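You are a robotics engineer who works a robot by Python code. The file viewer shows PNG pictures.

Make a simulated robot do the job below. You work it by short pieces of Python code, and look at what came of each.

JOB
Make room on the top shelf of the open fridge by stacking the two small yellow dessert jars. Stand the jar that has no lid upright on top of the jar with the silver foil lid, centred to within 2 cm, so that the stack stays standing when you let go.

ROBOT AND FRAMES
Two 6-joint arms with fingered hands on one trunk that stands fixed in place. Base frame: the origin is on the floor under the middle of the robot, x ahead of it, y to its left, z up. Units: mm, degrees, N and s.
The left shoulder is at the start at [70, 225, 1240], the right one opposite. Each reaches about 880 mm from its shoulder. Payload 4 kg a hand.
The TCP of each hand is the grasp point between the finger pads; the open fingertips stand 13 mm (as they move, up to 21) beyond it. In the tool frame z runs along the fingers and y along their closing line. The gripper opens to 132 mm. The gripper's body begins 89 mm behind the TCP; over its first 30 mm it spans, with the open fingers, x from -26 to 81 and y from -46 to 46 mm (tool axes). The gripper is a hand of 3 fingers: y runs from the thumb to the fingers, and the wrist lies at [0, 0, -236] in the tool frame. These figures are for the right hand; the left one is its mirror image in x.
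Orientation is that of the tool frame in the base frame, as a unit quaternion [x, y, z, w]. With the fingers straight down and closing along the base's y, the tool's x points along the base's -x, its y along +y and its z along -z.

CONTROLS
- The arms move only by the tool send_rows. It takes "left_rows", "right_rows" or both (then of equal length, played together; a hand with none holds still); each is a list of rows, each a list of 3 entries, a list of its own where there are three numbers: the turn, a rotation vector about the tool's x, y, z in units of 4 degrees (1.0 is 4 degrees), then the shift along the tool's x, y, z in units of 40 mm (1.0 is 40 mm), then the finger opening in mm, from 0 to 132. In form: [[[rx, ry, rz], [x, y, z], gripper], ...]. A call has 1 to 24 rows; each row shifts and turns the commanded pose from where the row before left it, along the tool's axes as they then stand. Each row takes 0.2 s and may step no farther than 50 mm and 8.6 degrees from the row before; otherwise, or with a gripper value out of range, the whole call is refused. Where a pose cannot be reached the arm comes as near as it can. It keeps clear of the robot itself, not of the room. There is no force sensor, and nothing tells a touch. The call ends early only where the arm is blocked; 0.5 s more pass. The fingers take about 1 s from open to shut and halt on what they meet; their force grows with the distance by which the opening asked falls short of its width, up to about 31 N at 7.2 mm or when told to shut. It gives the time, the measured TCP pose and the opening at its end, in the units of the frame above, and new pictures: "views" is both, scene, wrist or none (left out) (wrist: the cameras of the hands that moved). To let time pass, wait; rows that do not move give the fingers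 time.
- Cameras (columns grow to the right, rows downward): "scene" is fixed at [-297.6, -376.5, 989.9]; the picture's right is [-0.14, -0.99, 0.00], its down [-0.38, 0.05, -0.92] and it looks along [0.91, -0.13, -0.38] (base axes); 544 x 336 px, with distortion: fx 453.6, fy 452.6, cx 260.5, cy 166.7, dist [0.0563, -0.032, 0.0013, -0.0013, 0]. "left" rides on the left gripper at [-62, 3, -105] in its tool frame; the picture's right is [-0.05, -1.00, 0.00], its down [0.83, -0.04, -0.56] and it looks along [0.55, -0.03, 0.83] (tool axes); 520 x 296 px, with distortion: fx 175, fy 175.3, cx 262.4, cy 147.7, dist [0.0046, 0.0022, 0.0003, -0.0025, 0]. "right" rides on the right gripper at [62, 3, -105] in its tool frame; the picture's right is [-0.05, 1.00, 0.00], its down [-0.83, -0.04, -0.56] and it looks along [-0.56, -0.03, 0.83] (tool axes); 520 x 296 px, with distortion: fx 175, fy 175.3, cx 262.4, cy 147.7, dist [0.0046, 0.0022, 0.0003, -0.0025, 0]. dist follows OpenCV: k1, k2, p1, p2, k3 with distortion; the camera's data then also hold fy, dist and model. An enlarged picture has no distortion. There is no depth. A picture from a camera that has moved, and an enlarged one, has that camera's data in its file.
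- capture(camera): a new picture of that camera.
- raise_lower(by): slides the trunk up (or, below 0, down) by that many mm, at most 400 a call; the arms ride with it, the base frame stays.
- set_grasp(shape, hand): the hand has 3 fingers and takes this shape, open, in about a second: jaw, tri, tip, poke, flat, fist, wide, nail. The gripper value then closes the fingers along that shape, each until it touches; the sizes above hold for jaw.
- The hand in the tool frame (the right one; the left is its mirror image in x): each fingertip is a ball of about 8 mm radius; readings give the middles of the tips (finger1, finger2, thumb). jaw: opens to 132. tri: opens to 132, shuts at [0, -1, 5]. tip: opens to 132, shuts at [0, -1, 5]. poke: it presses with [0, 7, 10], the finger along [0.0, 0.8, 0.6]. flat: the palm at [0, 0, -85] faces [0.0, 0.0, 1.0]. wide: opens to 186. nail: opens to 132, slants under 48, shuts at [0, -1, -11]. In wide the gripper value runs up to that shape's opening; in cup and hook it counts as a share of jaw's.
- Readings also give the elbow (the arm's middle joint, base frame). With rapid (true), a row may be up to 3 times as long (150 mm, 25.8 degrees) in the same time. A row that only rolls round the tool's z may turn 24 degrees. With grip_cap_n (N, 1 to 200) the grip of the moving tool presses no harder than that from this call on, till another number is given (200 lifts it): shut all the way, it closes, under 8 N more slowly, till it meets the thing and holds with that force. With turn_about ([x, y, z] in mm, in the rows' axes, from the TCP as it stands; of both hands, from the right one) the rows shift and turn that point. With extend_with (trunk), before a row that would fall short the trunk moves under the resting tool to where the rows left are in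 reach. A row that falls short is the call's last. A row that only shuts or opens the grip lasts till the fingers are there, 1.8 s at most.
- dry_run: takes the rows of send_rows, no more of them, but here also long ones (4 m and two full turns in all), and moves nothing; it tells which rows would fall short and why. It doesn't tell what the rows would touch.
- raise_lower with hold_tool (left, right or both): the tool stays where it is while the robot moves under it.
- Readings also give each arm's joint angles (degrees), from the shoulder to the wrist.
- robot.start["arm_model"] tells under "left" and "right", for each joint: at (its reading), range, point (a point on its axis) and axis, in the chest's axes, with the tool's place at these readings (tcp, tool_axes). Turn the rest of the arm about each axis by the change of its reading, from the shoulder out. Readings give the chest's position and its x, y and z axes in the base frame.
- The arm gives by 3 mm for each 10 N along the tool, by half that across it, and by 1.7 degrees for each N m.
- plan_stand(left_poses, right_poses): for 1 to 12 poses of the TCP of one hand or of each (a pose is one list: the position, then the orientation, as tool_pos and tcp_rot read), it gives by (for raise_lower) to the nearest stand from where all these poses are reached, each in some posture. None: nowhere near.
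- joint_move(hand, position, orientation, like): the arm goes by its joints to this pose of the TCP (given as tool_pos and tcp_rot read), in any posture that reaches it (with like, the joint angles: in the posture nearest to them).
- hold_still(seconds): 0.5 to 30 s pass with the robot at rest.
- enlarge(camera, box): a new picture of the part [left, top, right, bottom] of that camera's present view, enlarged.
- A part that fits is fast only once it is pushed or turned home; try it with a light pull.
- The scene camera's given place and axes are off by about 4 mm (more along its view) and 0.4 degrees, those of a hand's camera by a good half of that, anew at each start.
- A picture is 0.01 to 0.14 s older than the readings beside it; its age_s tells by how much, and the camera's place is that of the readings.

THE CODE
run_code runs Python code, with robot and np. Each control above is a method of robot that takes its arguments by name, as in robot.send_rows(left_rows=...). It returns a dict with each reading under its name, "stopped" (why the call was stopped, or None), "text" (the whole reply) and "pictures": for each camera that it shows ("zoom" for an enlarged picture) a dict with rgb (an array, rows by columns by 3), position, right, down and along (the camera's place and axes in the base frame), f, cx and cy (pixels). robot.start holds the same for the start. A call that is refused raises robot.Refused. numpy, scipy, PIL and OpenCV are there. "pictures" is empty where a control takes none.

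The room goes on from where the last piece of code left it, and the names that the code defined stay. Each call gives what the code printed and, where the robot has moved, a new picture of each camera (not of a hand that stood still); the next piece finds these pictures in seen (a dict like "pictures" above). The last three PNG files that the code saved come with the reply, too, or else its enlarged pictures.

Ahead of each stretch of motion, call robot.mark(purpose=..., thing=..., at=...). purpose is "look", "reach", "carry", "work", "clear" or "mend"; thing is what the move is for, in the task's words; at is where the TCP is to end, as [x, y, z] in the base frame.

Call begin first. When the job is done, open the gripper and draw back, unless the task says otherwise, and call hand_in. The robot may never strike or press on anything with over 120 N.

Request:
begin()

```text
The code runs in /workdir/runs/start0.
t: 0.0
left_tool_pos: [545.8, 224.6, 768.8]
left_tcp_rot: [0.0, 1.0, -0.001, 0.0]
left_opening: 132.0
left_shape: jaw
left_fingertips: [[-11.4, 74.1, 4.9], [12.0, 74.8, 5.4], [0.6, -75.3, 4.6]]
left_joint angles: [106.4, 0.0, 0.0, 85.8, 0.2, -19.6, 89.8]
left_elbow: [388.9, 223.9, 1301.6]
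right_tool_pos: [307.2, -405.0, 769.8]
right_tcp_rot: [-0.001, 1.0, 0.0, 0.0]
right_opening: 132.0
right_shape: jaw
right_fingertips: [[11.8, 74.2, 4.6], [-12.1, 74.3, 5.6], [-0.1, -74.8, 4.1]]
right_joint angles: [134.0, 90.7, 0.0, 122.1, 59.8, 52.0, 132.5]
right_elbow: [90.8, -547.8, 1215.6]
trunk travel left (down, up): [-773.0, 67.0]
chest position: [24.4, -0.8, 1238.7]
chest axes: [[0.9998, 0.0006, -0.0191], [-0.0006, 1.0, 0.0], [0.0191, 0.0, 0.9998]]
at 0 s; pictures: scene, right, left
```

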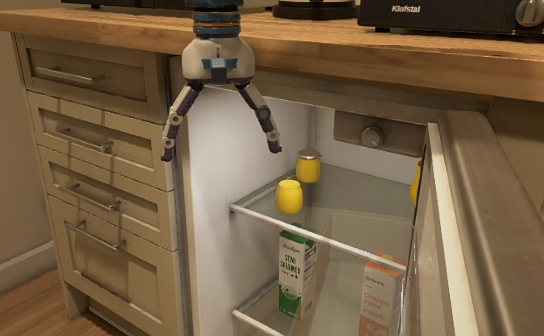

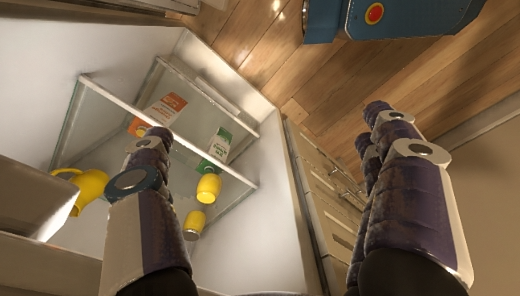

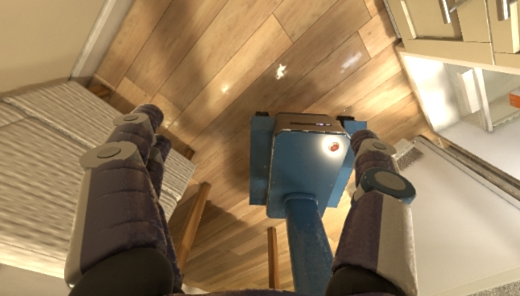

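```python
import json
from PIL import Image
s=robot.start
print(s.keys())
for k,p in s['pictures'].items():
    print(k,{kk:(vv if kk!='rgb' else vv.shape) for kk,vv in p.items()})
print(json.dumps(s['arm_model'],default=str))
Image.fromarray(s['pictures']['scene']['rgb']).resize((1632,1008),Image.LANCZOS).save('scene.png')
Image.fromarray(s['pictures']['right']['rgb']).resize((1560,888),Image.LANCZOS).save('right.png')
z=robot.enlarge(camera='scene',box=[250,135,350,225])
Image.fromarray(z['pictures']['zoom']['rgb']).save('z.png')
print({kk:(vv if kk!='rgb' else vv.shape) for kk,vv in z['pictures']['zoom'].items()})
```

```text
dict_keys(['stopped', 'text', 't', 'left_tool_pos', 'left_tcp_rot', 'left_opening', 'left_shape', 'left_fingertips', 'left_joint angles', 'left_elbow', 'right_tool_pos', 'right_tcp_rot', 'right_opening', 'right_shape', 'right_fingertips', 'right_joint angles', 'right_elbow', 'trunk travel left (down, up)', 'chest position', 'chest axes', 'pictures', 'arm_model'])
scene {'position': array([-297.6, -376.5,  989.9]), 'right': array([-0.1417, -0.9899,  0.    ]), 'down': array([-0.3783,  0.0541, -0.9241]), 'along': array([ 0.9148, -0.1309, -0.3822]), 'f': 453.6, 'cx': 260.5, 'cy': 166.7, 'fy': 452.6, 'dist': array([ 0.0563, -0.032 ,  0.0013, -0.0013,  0.    ]), 'model': 'radial', 'age_s': 0.064, 'rgb': (336, 544, 3)}
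right {'position': array([ 243.5, -399.4,  873.2]), 'right': array([ 0.0509,  0.9987, -0.0012]), 'down': array([ 0.8312, -0.0417,  0.5544]), 'along': array([ 0.5536, -0.0293, -0.8323]), 'f': 175.0, 'cx': 262.4, 'cy': 147.7, 'fy': 175.3, 'dist': array([ 0.0046,  0.0022,  0.0003, -0.0025,  0.    ]), 'model': 'radial', 'age_s': 0.044, 'rgb': (296, 520, 3)}
left {'position': array([609.9, 226.5, 872.9]), 'right': array([ 5.130e-02, -9.986e-01,  6.000e-04]), 'down': array([-0.8296, -0.0423,  0.5567]), 'along': array([-0.5559, -0.0291, -0.8307]), 'f': 175.0, 'cx': 262.4, 'cy': 147.7, 'fy': 175.3, 'dist': array([ 0.0046,  0.0022,  0.0003, -0.0025,  0.    ]), 'model': 'radial', 'age_s': 0.041, 'rgb': (296, 520, 3)}
{"left": {"at": [106.42, 0.0, 0.0, 85.8, 0.23, -19.56, 89.75], "range": [[-66.0, 170.0], [-23.0, 147.0], [0.0, 0.0], [2.0, 144.0], [-164.0, 164.0], [-115.0, 115.0], [-172.0, 172.0]], "point": [[46.4, 155.0, 1.3], [46.4, 225.0, 1.3], [138.6, 225.0, 30.5], [363.0, 225.0, 69.8], [428.4, 225.0, -13.5], [508.3, 225.0, -214.0], [510.4, 224.9, -269.0]], "axis": [[0.0, -1.0, 0.0], [-0.3009, 0.0, 0.9536], [0.0, 0.0, 0.0], [0.0, 1.0, 0.0], [-0.37, 0.0, 0.929], [0.0038, -1.0, 0.0015], [-0.0376, 0.0014, 0.9993]], "slides": [false, false, false, false, false, false, false], "tcp": [517.2, 224.7, -450.2], "tool_axes": [[-0.9993, 0.0005, -0.0376], [0.0005, 1.0, -0.0014], [0.0376, -0.0014, -0.9993]]}, "right": {"at": [133.98, 90.69, 0.0, 122.12, 59.83, 52.0, 132.47], "range": [[-66.0, 170.0], [-23.0, 147.0], [0.0, 0.0], [2.0, 144.0], [-164.0, 164.0], [-115.0, 115.0], [-172.0, 172.0]], "point": [[46.4, -155.0, 1.3], [46.4, -225.0, 1.3], [45.5, -321.7, 0.5], [64.8, -547.5, -22.6], [137.3, -518.9, -94.4], [267.7, -404.1, -222.5], [269.7, -404.1, -277.5]], "axis": [[0.0, -1.0, 0.0], [0.708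, 0.0, -0.7062], [0.0, 0.0, 0.0], [0.7062, -0.0121, 0.7079], [0.6042, 0.5316, -0.5936], [-0.6741, 0.7382, -0.025], [0.0371, 0.0001, -0.9993]], "slides": [false, false, false, false, false, false, false], "tcp": [276.5, -404.1, -458.7], "tool_axes": [[-0.9993, 0.0009, -0.0371], [0.0009, 1.0, 0.0002], [0.0371, 0.0001, -0.9993]]}}
{'position': array([-297.6, -376.5,  989.9]), 'right': array([-0.1417, -0.9899,  0.    ]), 'down': array([-0.3783,  0.0541, -0.9241]), 'along': array([ 0.9148, -0.1309, -0.3822]), 'f': 1674.6, 'cx': 126.2, 'cy': 117.3, 'age_s': 0.064, 'rgb': (333, 544, 3)}
at 0 s; pictures: scene.png, right.png, z.png
```

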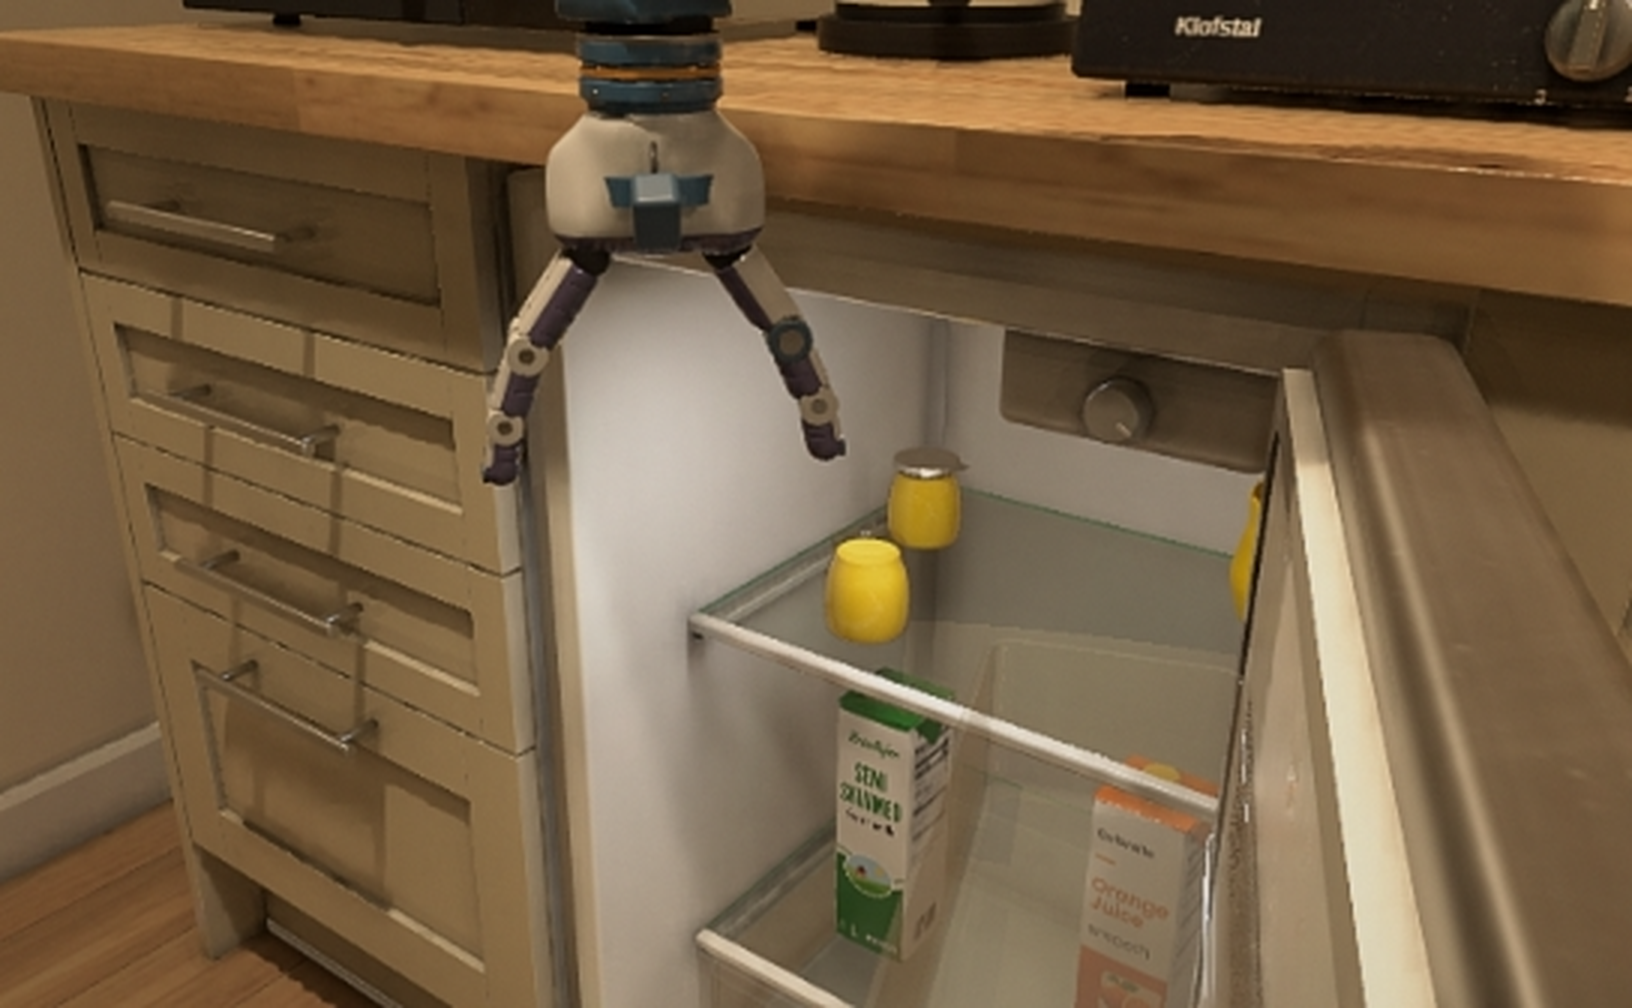

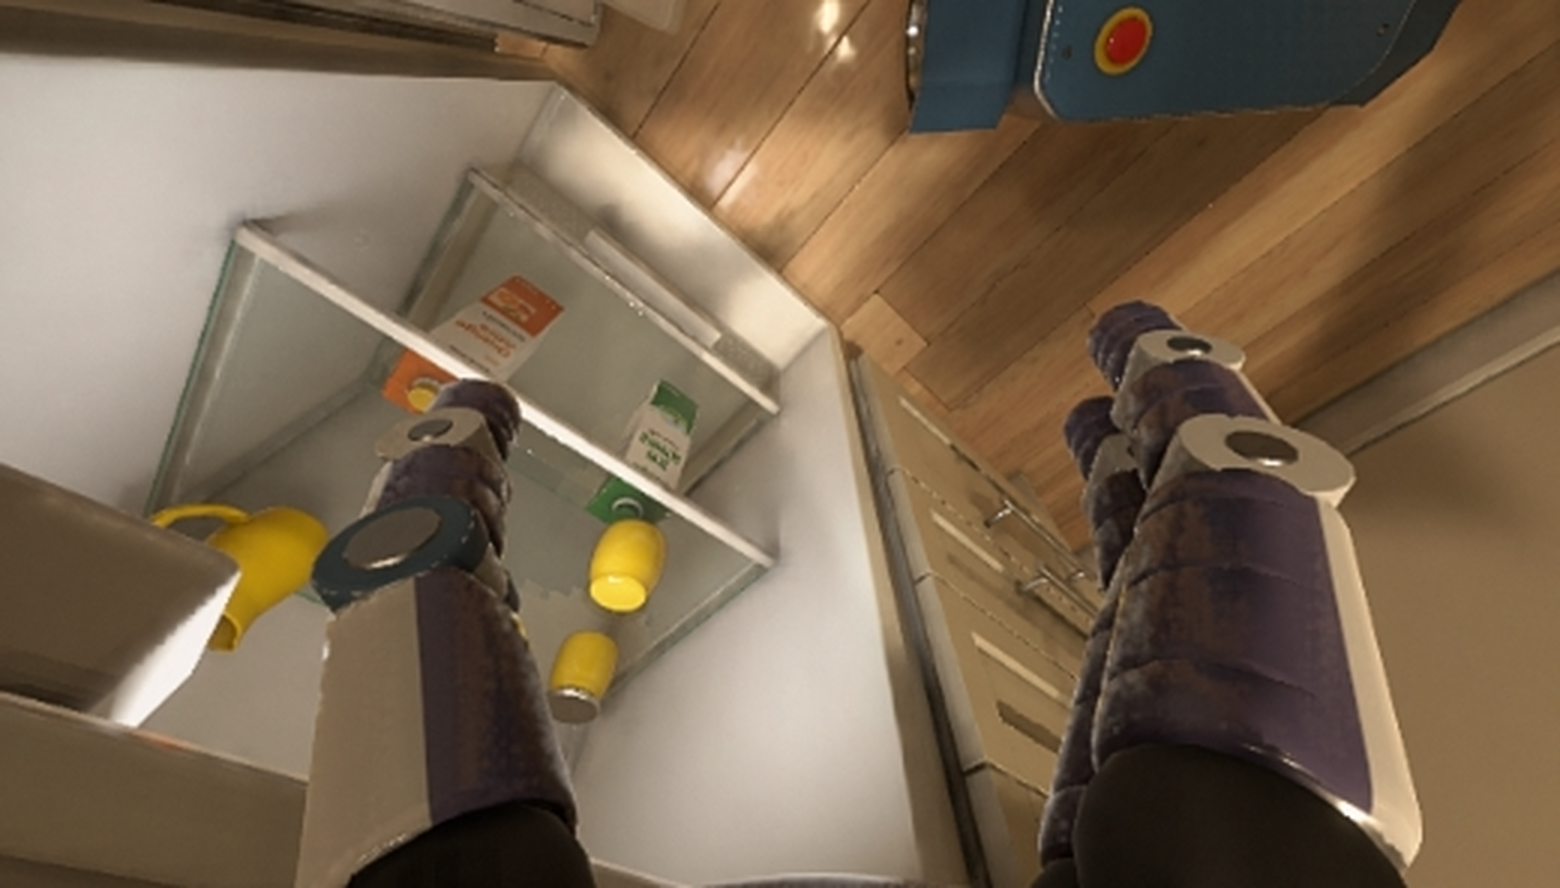

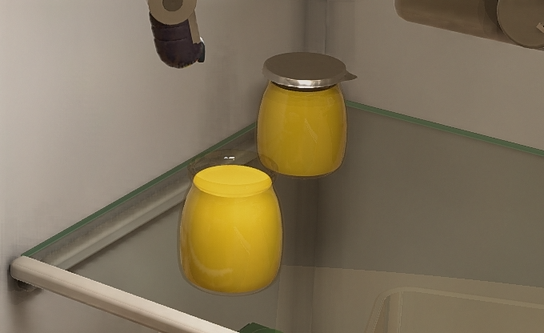

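```python
import cv2
from scipy.spatial.transform import Rotation as Rot
def ray(p,u,v):
    K=np.array([[p['f'],0,p['cx']],[0,p.get('fy',p['f']),p['cy']],[0,0,1]])
    d=p.get('dist',None)
    xy=cv2.undistortPoints(np.array([[[u,v]]],float),K,None if d is None else np.array(d)).ravel()
    r=p['right']*xy[0]+p['down']*xy[1]+p['along']
    return np.array(p['position'],float),r/np.linalg.norm(r)
def proj(p,X):
    X=np.atleast_2d(np.array(X,float))-p['position']
    c=np.stack([X@p['right'],X@p['down'],X@p['along']],1)
    K=np.array([[p['f'],0,p['cx']],[0,p.get('fy',p['f']),p['cy']],[0,0,1]])
    d=p.get('dist',None)
    uv,_=cv2.projectPoints(c,np.zeros(3),np.zeros(3),K,np.zeros(5) if d is None else np.array(d))
    return uv.reshape(-1,2)
def tri(*rs):
    A=np.zeros((3,3));b=np.zeros(3)
    for o,d in rs:
        M=np.eye(3)-np.outer(d,d);A+=M;b+=M@o
    X=np.linalg.solve(A,b)
    return X,[np.linalg.norm(np.cross(X-o,d)) for o,d in rs]
def atz(r,z):
    o,d=r;return o+d*(z-o[2])/d[2]
def zoom(cam,box,name,sc=2):
    p=robot.enlarge(camera=cam,box=box)['pictures']['zoom']
    im=Image.fromarray(p['rgb']);im.resize((im.width*sc,im.height*sc),Image.LANCZOS).save(name)
    return p
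zs=zoom('scene',[255,143,345,221],'zs.png',3)
zr=zoom('right',[155,165,255,248],'zr.png',3)
print({k:v for k,v in zs.items() if k!='rgb'},zs['rgb'].shape)
print({k:v for k,v in zr.items() if k!='rgb'},zr['rgb'].shape)
```

```text
{'position': array([-297.6, -376.5,  989.9]), 'right': array([-0.1417, -0.9899,  0.    ]), 'down': array([-0.3783,  0.0541, -0.9241]), 'along': array([ 0.9148, -0.1309, -0.3822]), 'f': 1933.1, 'cx': 103.9, 'cy': 101.2, 'age_s': 0.064} (333, 544, 3)
{'position': array([ 243.5, -399.4,  873.2]), 'right': array([ 0.0509,  0.9987, -0.0012]), 'down': array([ 0.8312, -0.0417,  0.5544]), 'along': array([ 0.5536, -0.0293, -0.8323]), 'f': 624.1, 'cx': 463.0, 'cy': -61.2, 'age_s': 0.044} (295, 520, 3)
at 0 s; pictures: zs.png, zr.png
```

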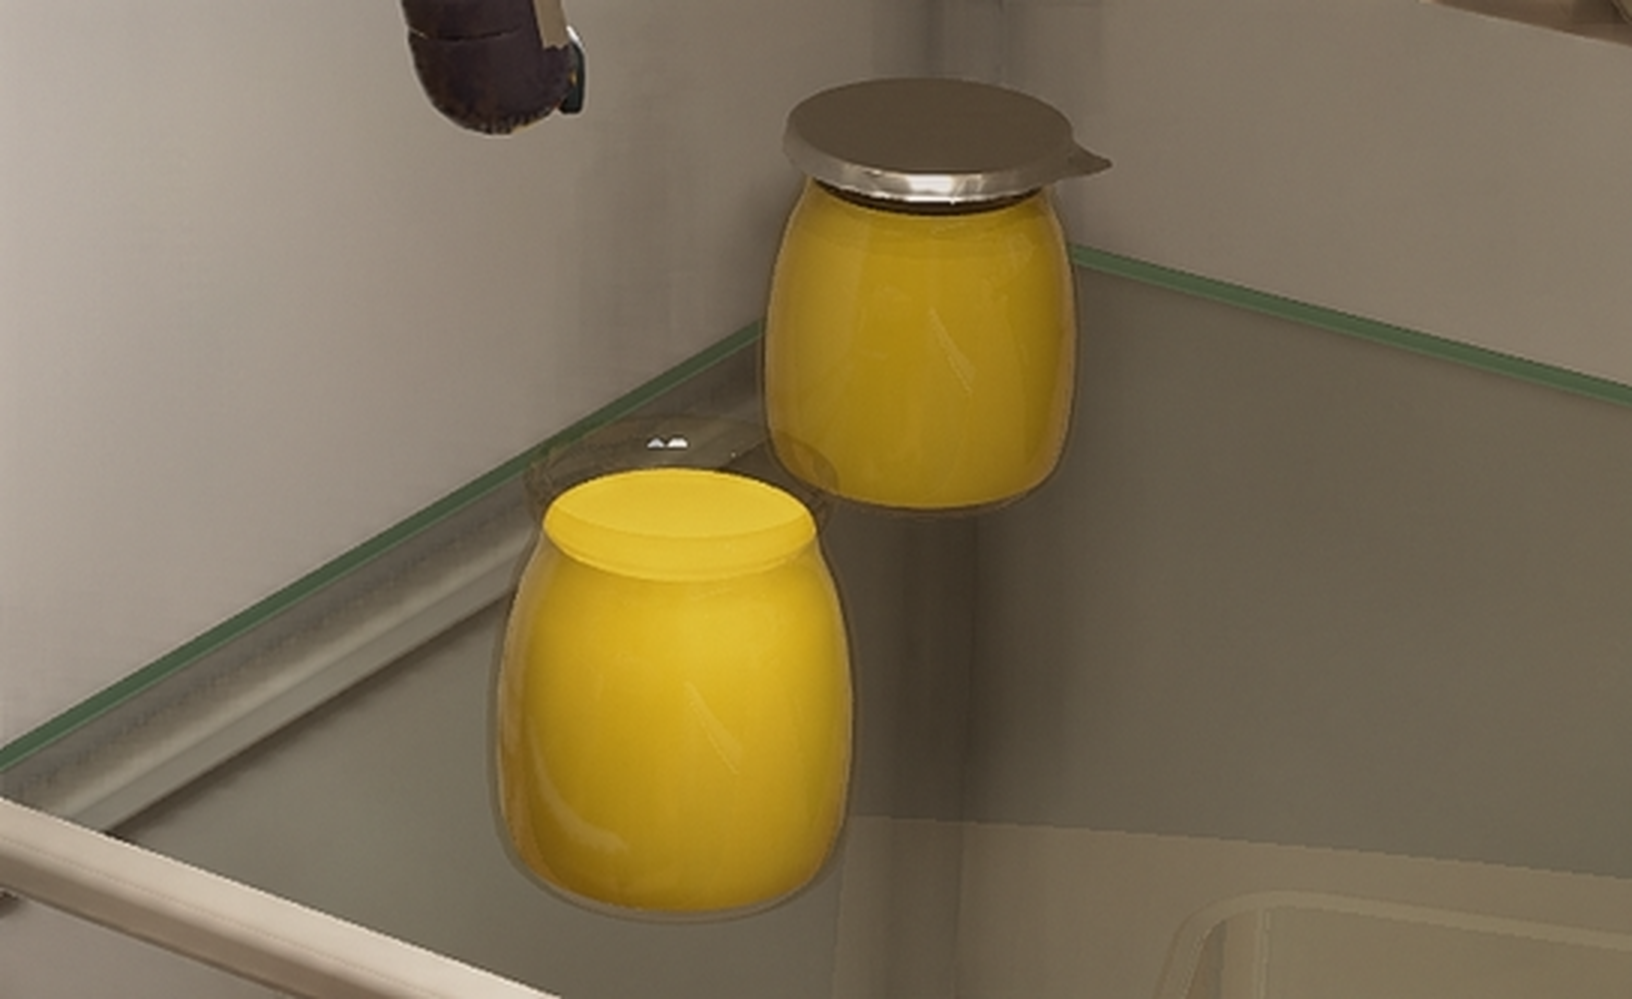

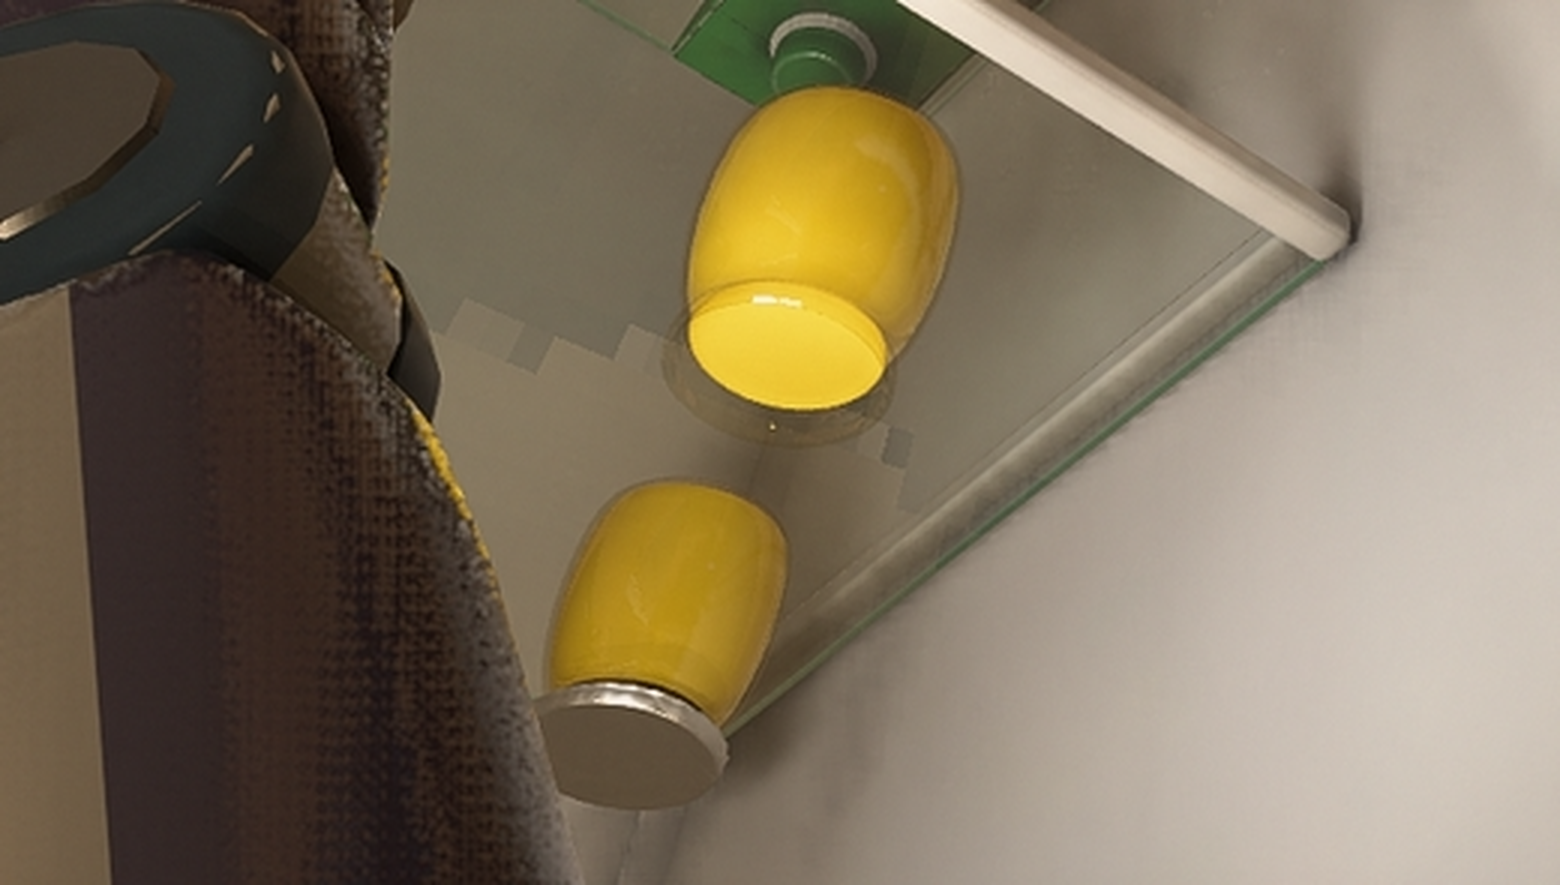

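```python
np.set_printoptions(precision=1,suppress=True,linewidth=150)
def R3(p,U,V,sc=3): return ray(p,(U+.5)/sc-.5,(V+.5)/sc-.5)
S0=s['pictures']['scene'];R0=s['pictures']['right'];L0=s['pictures']['left']
print('lid top',tri(R3(zs,929,126),R3(zr,628,756)))
print('open jar custard top',tri(R3(zs,680,524),R3(zr,787,345)))
print('open jar rim',tri(R3(zs,682,475),R3(zr,778,372)))
print('shelf FL corner',tri(R3(S0,693,622),R3(R0,774,561)))
print('lower shelf FL corner',tri(R3(S0,700,937),R3(R0,778,410)))
X,_=tri(R3(S0,693,622),R3(R0,774,561))
zsx=X[2]
print('shelf front pts scene',atz(R3(S0,1215,805),zsx), 'right', atz(R3(R0,243,228),zsx))
print('shelf back', atz(R3(S0,965,490),zsx),atz(R3(S0,1232,555),zsx),atz(R3(R0,150,510),zsx))
print('shelf side', atz(R3(S0,880,508),zsx), atz(R3(R0,620,680),zsx))
im=Image.fromarray(L0['rgb']).resize((1560,888),Image.LANCZOS);im.save('left.png')
za=zoom('scene',[150,40,544,280],'za.png',3)
zb=zoom('right',[0,130,280,296],'zb.png',3)
```

```text
lid top (array([ 756.9, -648.9,  577.2]), [np.float64(4.302095231228186), np.float64(4.30209523122813)])
open jar custard top (array([ 587.5, -563.9,  573.8]), [np.float64(3.3591529003955705), np.float64(3.35915290039582)])
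open jar rim (array([ 586. , -563.4,  583.5]), [np.float64(3.744448058354585), np.float64(3.7444480583544286)])
shelf FL corner (array([ 619.1, -436.1,  511.8]), [np.float64(3.3021046996297034), np.float64(3.302104699629701)])
lower shelf FL corner (array([ 621.6, -436.4,  214.9]), [np.float64(2.1259067360191266), np.float64(2.125906736019172)])
shelf front pts scene [ 342.4 -727.7  511.8] right [ 299.8 -752.8  511.8]
shelf back [ 849.7 -713.5  511.8] [ 677.2 -895.4  511.8] [ 525.4 -979.6  511.8]
shelf side [ 818.  -625.6  511.8] [ 805.9 -625.9  511.8]
at 0 s; pictures: left.png, za.png, zb.png
```

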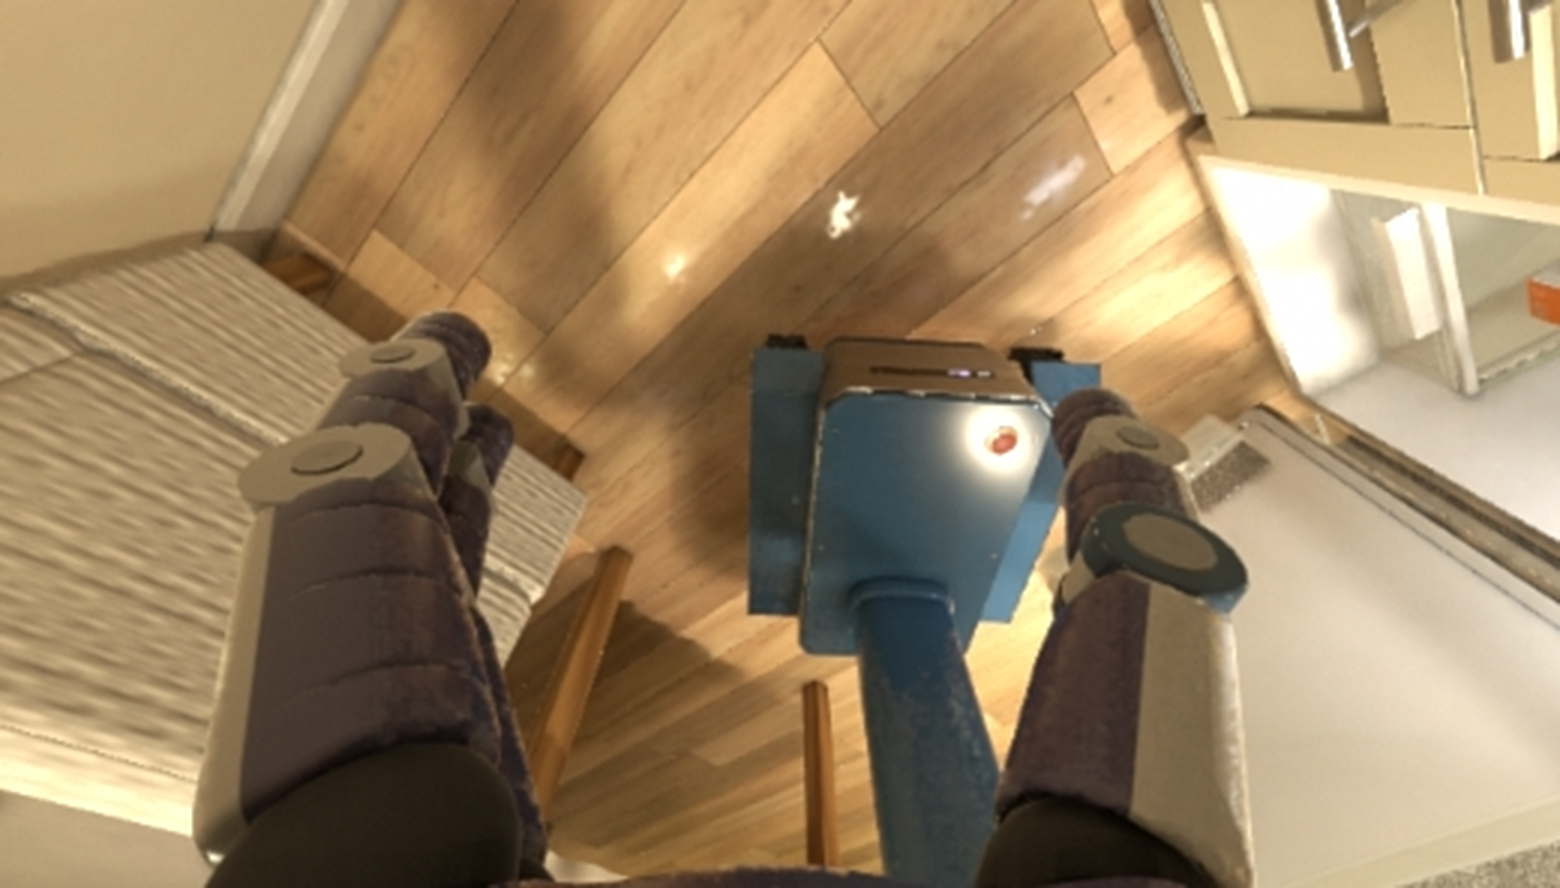

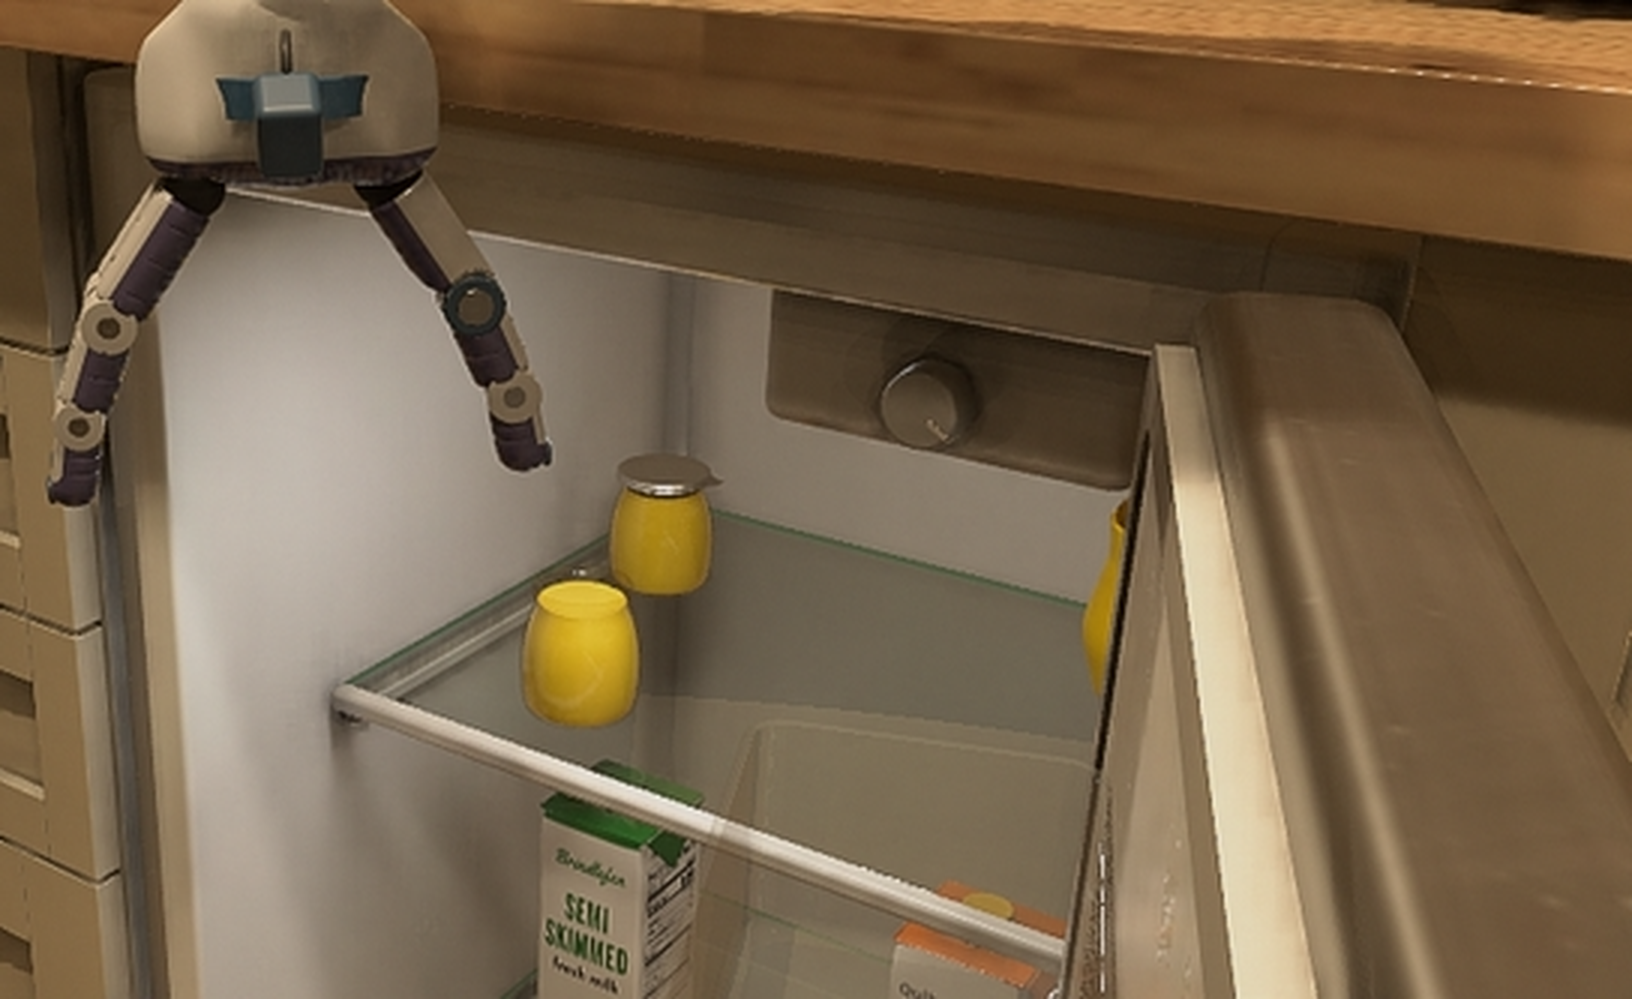

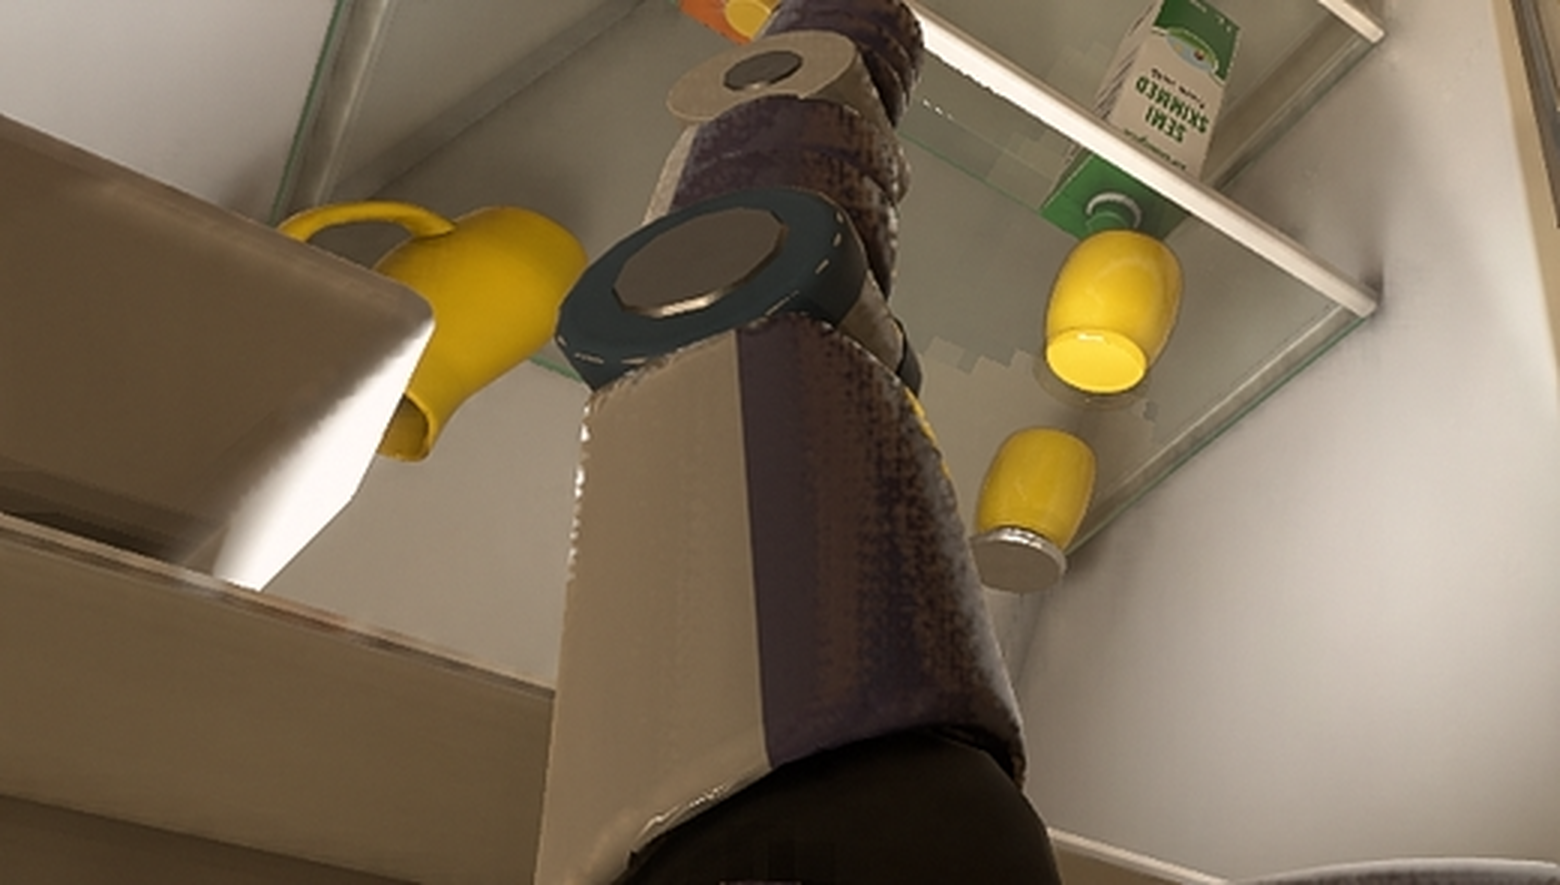

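```python
print('front bottom L',tri(R3(R0,830,322),R3(L0,1200,160)))
print('front bottom R',tri(R3(R0,557,83),R3(L0,1305,397)))
print('lower shelf FR',tri(R3(R0,472,172),R3(L0,1472,392)))
O=np.array([619.,-436,0]); ang=np.radians(-44.7)
D=np.array([np.cos(ang),np.sin(ang),0]); W=np.array([D[1],-D[0],0])
def F(X): X=np.array(X)-O; return np.array([X@D,X@W,X[2]])
def B(d,w,z): return O+d*D+w*W+np.array([0,0,z])
def atplane(r,P,n):
    o,d=r; return o+d*((P-o)@n)/(d@n)
for a in [tri(R3(R0,830,322),R3(L0,1200,160)),tri(R3(R0,557,83),R3(L0,1305,397)),tri(R3(R0,472,172),R3(L0,1472,392))]: print(F(a[0]))
print('jars',F([587,-564,574]),F([757,-649,577]))
# top edge of opening: intersect scene rays with the plane from right camera
r1=R3(R0,0,697);r2=R3(R0,600,862)
n=np.cross(r1[1],r2[1])
for uv in [(610,255),(790,288),(1285,371)]:
    print('top edge',F(atplane(R3(S0,*uv),r1[0],n)))
for dd in (-100,-120,-140):
    print(dd,'left edge scene',[F(atplane(R3(S0,*uv),B(dd,0,0),D)) for uv in [(565,340),(600,1000),(790,288),(1285,371)]])
    print(dd,'left edge right',[F(atplane(R3(R0,*uv),B(dd,0,0),D)) for uv in [(835,330),(915,870),(0,697),(600,862)]])
```

```text
front bottom L (array([ 558.5, -348.8,   48. ]), [np.float64(2.130599660778274), np.float64(2.130599660778377)])
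front bottom R (array([ 219.7, -686.8,   76.3]), [np.float64(0.12338425684578029), np.float64(0.12338425684566826)])
lower shelf FR (array([ 302.7, -760.1,  209.7]), [np.float64(2.7920093892153455), np.float64(2.7920093892152273)])
[-104.3  -19.5   48. ]
[-107.4  459.1   76.3]
[  3.1 452.8 209.7]
jars [ 67.3 113.5 574. ] [247.9  54.3 577. ]
top edge [-244.1  171.5  856.2]
top edge [-221.8  256.9  848.9]
top edge [-219.3  469.7  849.1]
-100 left edge scene [array([-100. ,   -9.8,  753.2]), array([-100. ,  -15.3,  216.9]), array([-100. ,  167.6,  812.5]), array([-100. ,  436.3,  813.7])]
-100 left edge right [array([-100. ,  -37.5,   38.9]), array([-100. ,  -17. ,  774.6]), array([-100. ,  290.6,  807.2]), array([-100. ,  146.4,  806.5])]
-120 left edge scene [array([-120. ,   10.9,  761.2]), array([-120. ,    5.5,  242.9]), array([-120. ,  182.3,  818.5]), array([-120. ,  441.9,  819.7])]
-120 left edge right [array([-120. ,   -8.9,  125.5]), array([-120. ,    9.5,  784.8]), array([-120. ,  285.2,  814.1]), array([-120. ,  155.9,  813.4])]
-140 left edge scene [array([-140. ,   31.5,  769.1]), array([-140. ,   26.4,  269. ]), array([-140. ,  196.9,  824.5]), array([-140. ,  447.5,  825.6])]
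-140 left edge right [array([-140. ,   19.7,  212.1]), array([-140. ,   35.9,  795.1]), array([-140. ,  279.7,  820.9]), array([-140. ,  165.4,  820.3])]
at 0 s; pictures: none, as the robot has not moved
```

```python
X,e=tri(R3(S0,1003,418),R3(R0,240,570));print('housing',F(X),e)
X,e=tri(R3(S0,1003,418),R3(R0,195,672));print('housing alt',F(X),e)
for dd in (-60,-30,0,50):
    print(dd,[F(atplane(R3(S0,*uv),B(dd,0,0),D)) for uv in [(1003,418),(1255,472),(1115,410)]],[F(atplane(R3(R0,*uv),B(dd,0,0),D)) for uv in [(240,570),(0,465)]])
for zt in (815,830,850):
    print('door top',zt,[ (atz(R3(S0,*uv),zt),F(atz(R3(S0,*uv),zt))) for uv in [(1285,371),(1372,1000),(1325,335),(1470,1000),(1450,340),(1630,650)]])
print('worktop',[F(atplane(R3(S0,*uv),B(-170,0,0),D)) for uv in [(780,150),(780,190),(1600,180),(1600,300)]])
print('door bottom from left cam',[ (atz(R3(L0,*uv),70),F(atz(R3(L0,*uv),70))) for uv in [(1255,410),(1100,530)]])
print('scene cam',F(S0['position']),'shoulder',F([70,-225,1240]),'hand',F(s['right_tool_pos']),'left hand',F(s['left_tool_pos']))
zc=zoom('left',[330,100,520,296],'zc.png',3)
zd=zoom('right',[0,0,260,120],'zd.png',3)
```

```text
housing [-70.6 286.  751. ] [np.float64(2.3368589320996893), np.float64(2.3368589320996502)]
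housing alt [-44.7 276.9 756.2] [np.float64(11.865757168038089), np.float64(11.865757168038092)]
-60 [array([-60. , 281.7, 749.4]), array([-60. , 418.2, 749.5]), array([-60. , 344.5, 766.5])] [array([-60. , 288. , 742.4]), array([-60. , 353.2, 739.5])]
-30 [array([-30. , 266.5, 738. ]), array([-30. , 409.4, 738.1]), array([-30. , 332.3, 755.9])] [array([-30. , 294.4, 725.5]), array([-30. , 368. , 722.2])]
0 [array([ -0. , 251.3, 726.6]), array([  0. , 400.7, 726.7]), array([ -0. , 320. , 745.3])] [array([ -0. , 300.8, 708.6]), array([  0. , 382.8, 705. ])]
50 [array([ 50. , 226. , 707.6]), array([ 50. , 386.2, 707.8]), array([ 50. , 299.7, 727.7])] [array([ 50. , 311.6, 680.5]), array([ 50. , 407.6, 676.3])]
door top 815 [(array([ 237.1, -673.6,  815. ]), array([-104.3,  437.6,  815. ])), (array([-122.5, -507. ,  815. ]), array([-477.2,  572. ,  815. ])), (array([ 288.9, -719.7,  815. ]), array([-35. , 433.9, 815. ])), (array([-124.7, -524.1,  815. ]), array([-466.7,  585.7,  815. ])), (array([ 272.1, -771.9,  815. ]), array([-10.3, 482.8, 815. ])), (array([ -11.7, -642.6,  815. ]), array([-303. ,  590.4,  815. ]))]
door top 830 [(array([ 191.2, -648.1,  830. ]), array([-154.8,  451.7,  830. ])), (array([-137.5, -495.8,  830. ]), array([-495.7,  574.6,  830. ])), (array([ 238.6, -690.3,  830. ]), array([-91.5, 448.3, 830. ])), (array([-139.5, -511.4,  830. ]), array([-486.1,  587.1,  830. ])), (array([ 223.2, -738. ,  830. ]), array([-68.9, 493.1, 830. ])), (array([ -36.2, -619.8,  830. ]), array([-336.5,  591.5,  830. ]))]
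door top 850 [(array([ 130.1, -614.2,  850. ]), array([-222.2,  470.5,  850. ])), (array([-157.5, -480.9,  850. ]), array([-520.4,  578.1,  850. ])), (array([ 171.6, -651.1,  850. ]), array([-166.8,  467.6,  850. ])), (array([-159.3, -494.5,  850. ]), array([-512.,  589.,  850.])), (array([ 158.1, -692.8,  850. ]), array([-147. ,  506.7,  850. ])), (array([ -68.9, -589.3,  850. ]), array([-381.1,  592.8,  850. ]))]
worktop [array([-170. ,  213. ,  898.1]), array([-170. ,  212.9,  879.7]), array([-170. ,  545.1,  915.2]), array([-170. ,  553. ,  876.6])]
door bottom from left cam [(array([ 187.1, -622.1,   70. ]), array([-176.1,  436.1,   70. ])), (array([-107.7, -458.2,   70. ]), array([-501. ,  526.9,   70. ]))]
scene cam [-693.4  602.4  989.9] shoulder [-538.6  236.2 1240. ] hand [-243.4  197.3  769.8] left hand [-516.7 -418.1  768.8]
at 0 s; pictures: zc.png, zd.png
```

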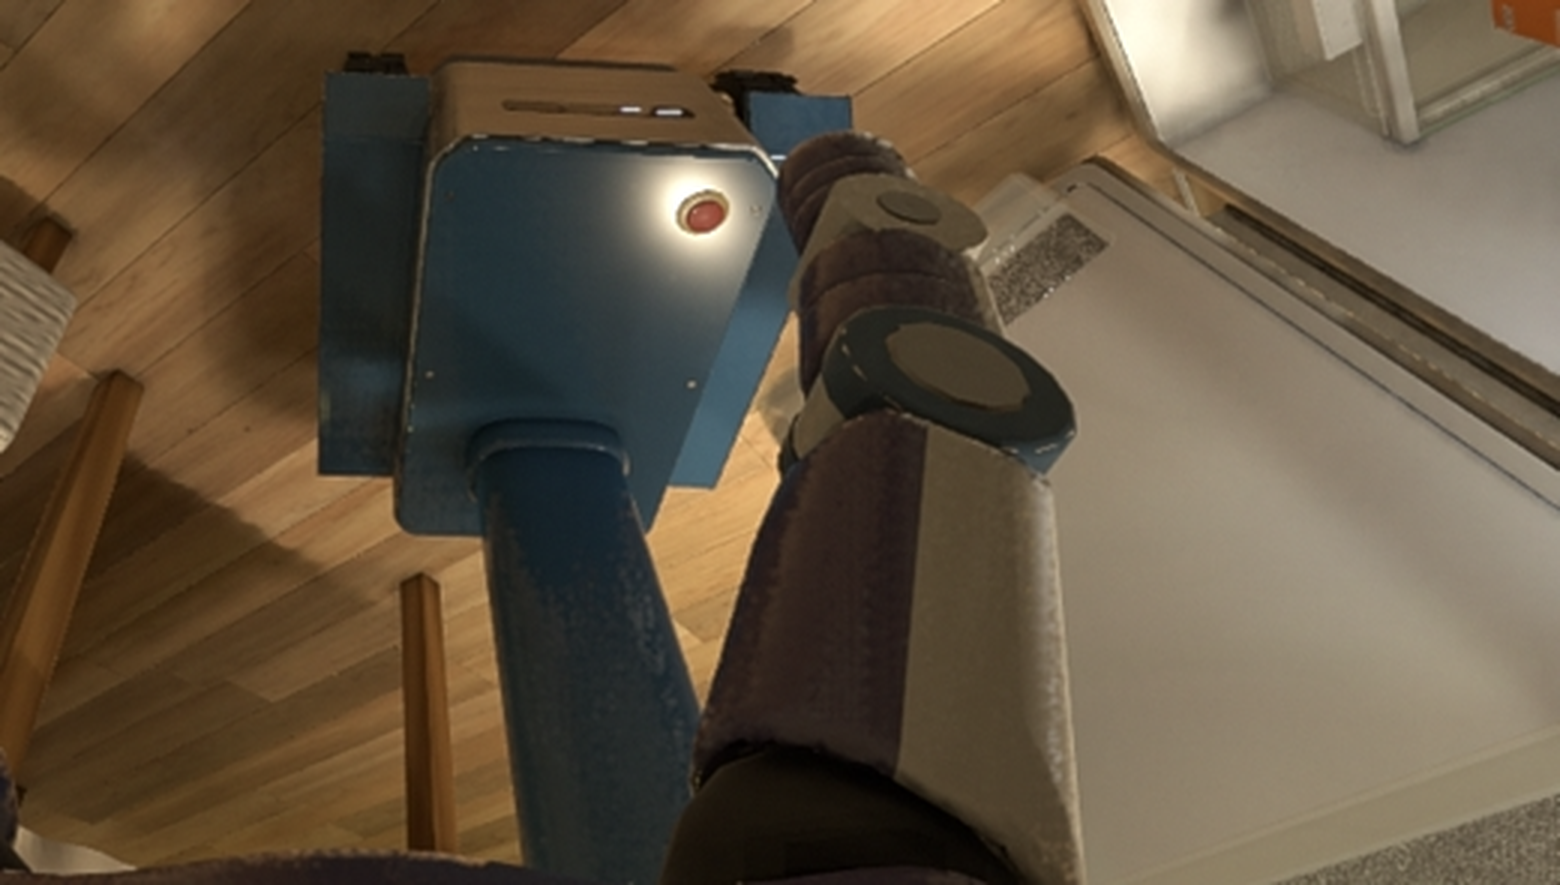

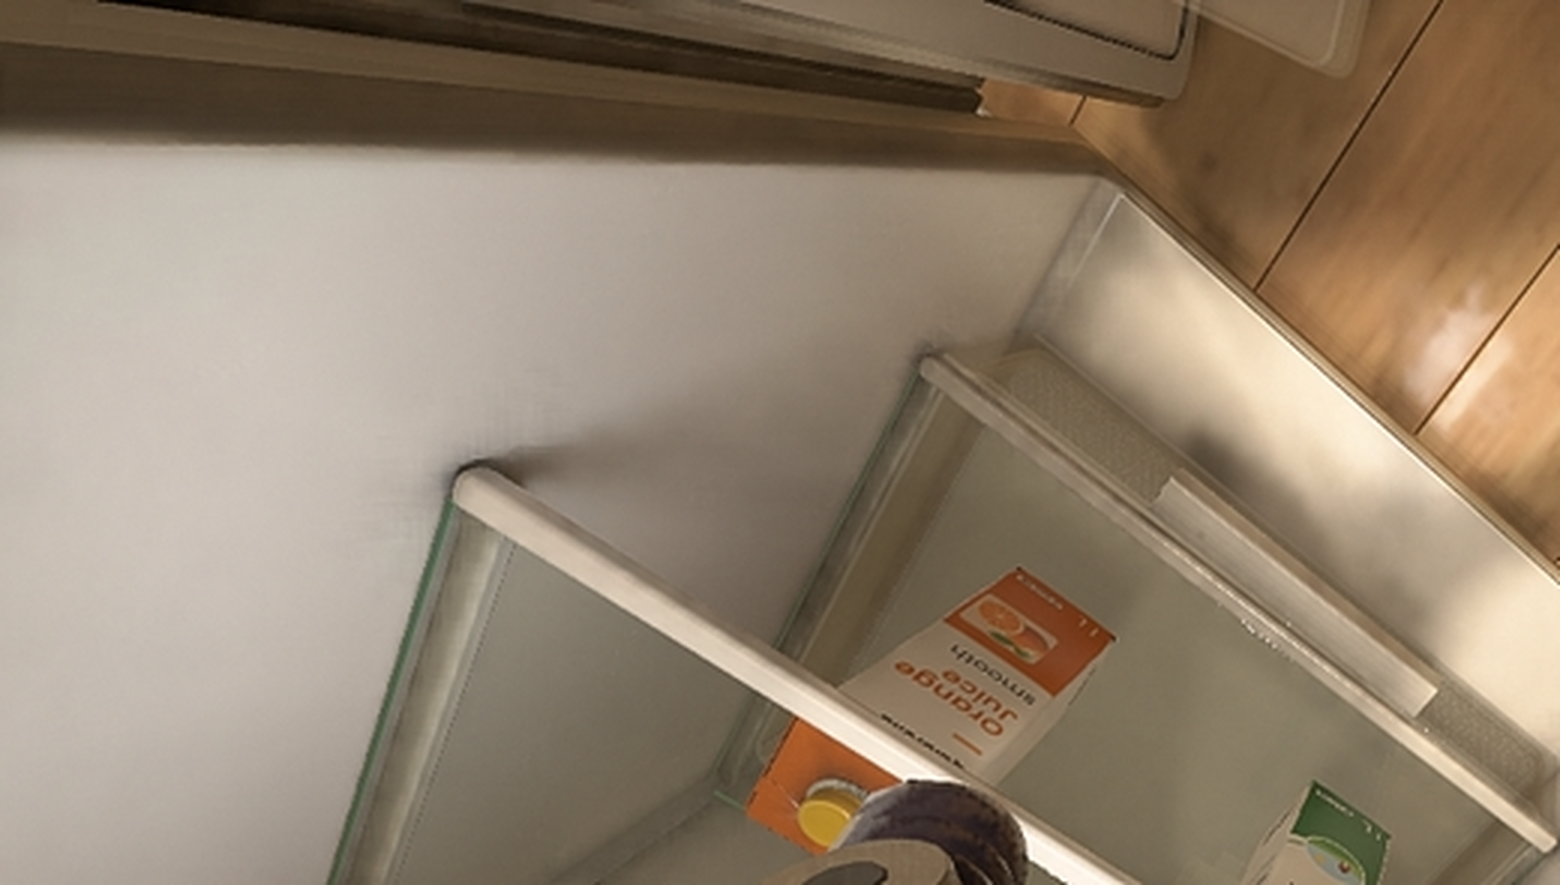

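```python
from scipy.optimize import least_squares
AM=s['arm_model']
CH0=np.array(s['chest position']);CA=np.array(s['chest axes']).T
def fk(q,side='right',ch=None,ca=None):
    m=AM[side]; ch=CH0 if ch is None else ch; ca=CA if ca is None else ca
    R=np.eye(3);t=np.zeros(3);pts=[]
    for i in range(7):
        p=np.array(m['point'][i]);a=np.array(m['axis'][i])
        pts.append(R@p+t)
        if np.linalg.norm(a)<.5: continue
        Ri=Rot.from_rotvec(a/np.linalg.norm(a)*np.radians(q[i]-m['at'][i])).as_matrix()
        t=R@(p-Ri@p)+t;R=R@Ri
    P=R@np.array(m['tcp'])+t;T=R@np.array(m['tool_axes']).T
    return ca@P+ch,ca@T,np.array([ca@p+ch for p in pts])
P,T,pts=fk(AM['right']['at']);print(P,T,pts)
rng=np.array(AM['right']['range']);idx=[0,1,3,4,5,6]
def ik(P,T,q0,dz=0,side='right'):
    ch=CH0+[0,0,dz]
    def f(x):
        q=np.zeros(7);q[idx]=x
        p,t,_=fk(q,side,ch)
        return np.r_[p-P,200*Rot.from_matrix(t@T.T).as_rotvec()]
    r=least_squares(f,np.clip(np.array(q0,float)[idx],rng[idx,0]+.1,rng[idx,1]-.1),bounds=(rng[idx,0],rng[idx,1]))
    q=np.zeros(7);q[idx]=r.x
    return q,np.linalg.norm(r.fun)
def ori(yaw,pitch,up=True):
    y,p=np.radians([yaw,pitch])
    z=np.array([np.cos(y)*np.cos(p),np.sin(y)*np.cos(p),-np.sin(p)])
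    x=np.array([np.cos(y)*np.sin(p),np.sin(y)*np.sin(p),np.cos(p)])*(1 if up else -1)
    return np.stack([x,np.cross(z,x),z],1)
def allik(P,T,dz):
    out=[];rs=np.random.RandomState(0)
    for k in range(14):
        q0=rng[:,0]+rs.rand(7)*(rng[:,1]-rng[:,0])
        q,e=ik(P,T,q0,dz)
        if e<1 and not any(np.abs(q-o).max()<2 for o in out): out.append(q)
    return out
for dz in (-400,-500,-600):
  for name,P in [('pre',[500,-514,570]),('pick',[587,-564,548]),('place',[757,-649,622])]:
    T=ori(-28,15)
    for q in allik(np.array(P,float),T,dz):
        _,_,pts=fk(q,ch=CH0+[0,0,dz])
        print(dz,name,q,'elbow',F(pts[3]),'wrist',F(pts[5]))
```

```text
[ 292.3 -404.7  774.8] [[-1.  0.  0.]
 [ 0.  1.  0.]
 [-0.  0. -1.]] [[  70.9 -155.8 1239.1]
 [  71.  -225.8 1239.1]
 [  70.1 -322.5 1238.3]
 [  89.1 -548.3 1214.9]
 [ 160.2 -519.6 1141.7]
 [ 288.  -404.7 1011.1]
 [ 289.  -404.7  956.1]]
-400 pick [116.9  52.6   0.  101.1 -15.4  62.6  70.6] elbow [-223.4  285.9  900.9] wrist [-151.4  179.1  609.2]
-400 pick [ 117.    53.     0.   101.1  164.   -62.4 -109.4] elbow [-223.6  287.9  900.5] wrist [-151.1  180.5  609.1]
-400 place [103.7  36.1   0.   53.2 -11.   26.6  90.2] elbow [-218.8  187.9  871.7] wrist [ 29.2 119.9 683.2]
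-500 pick [149.6  78.4   0.  111.1  -8.4  50.8  29.7] elbow [-273.5  419.4  779.7] wrist [-151.4  179.1  609.2]
-500 place [120.5  39.1   0.   61.3  -4.7  20.4  74.6] elbow [-230.3  218.2  840.3] wrist [ 29.2 119.9 683.2]
-600 place [132.6  39.3   0.   61.7  18.1  12.   47. ] elbow [-248.7  237.6  786. ] wrist [ 29.2 119.9 683.2]
-600 place [ 132.6   39.3    0.    61.7 -161.9  -12.  -133. ] elbow [-248.7  237.7  786. ] wrist [ 29.3 120.  683.3]
at 0 s; pictures: none, as the robot has not moved
```

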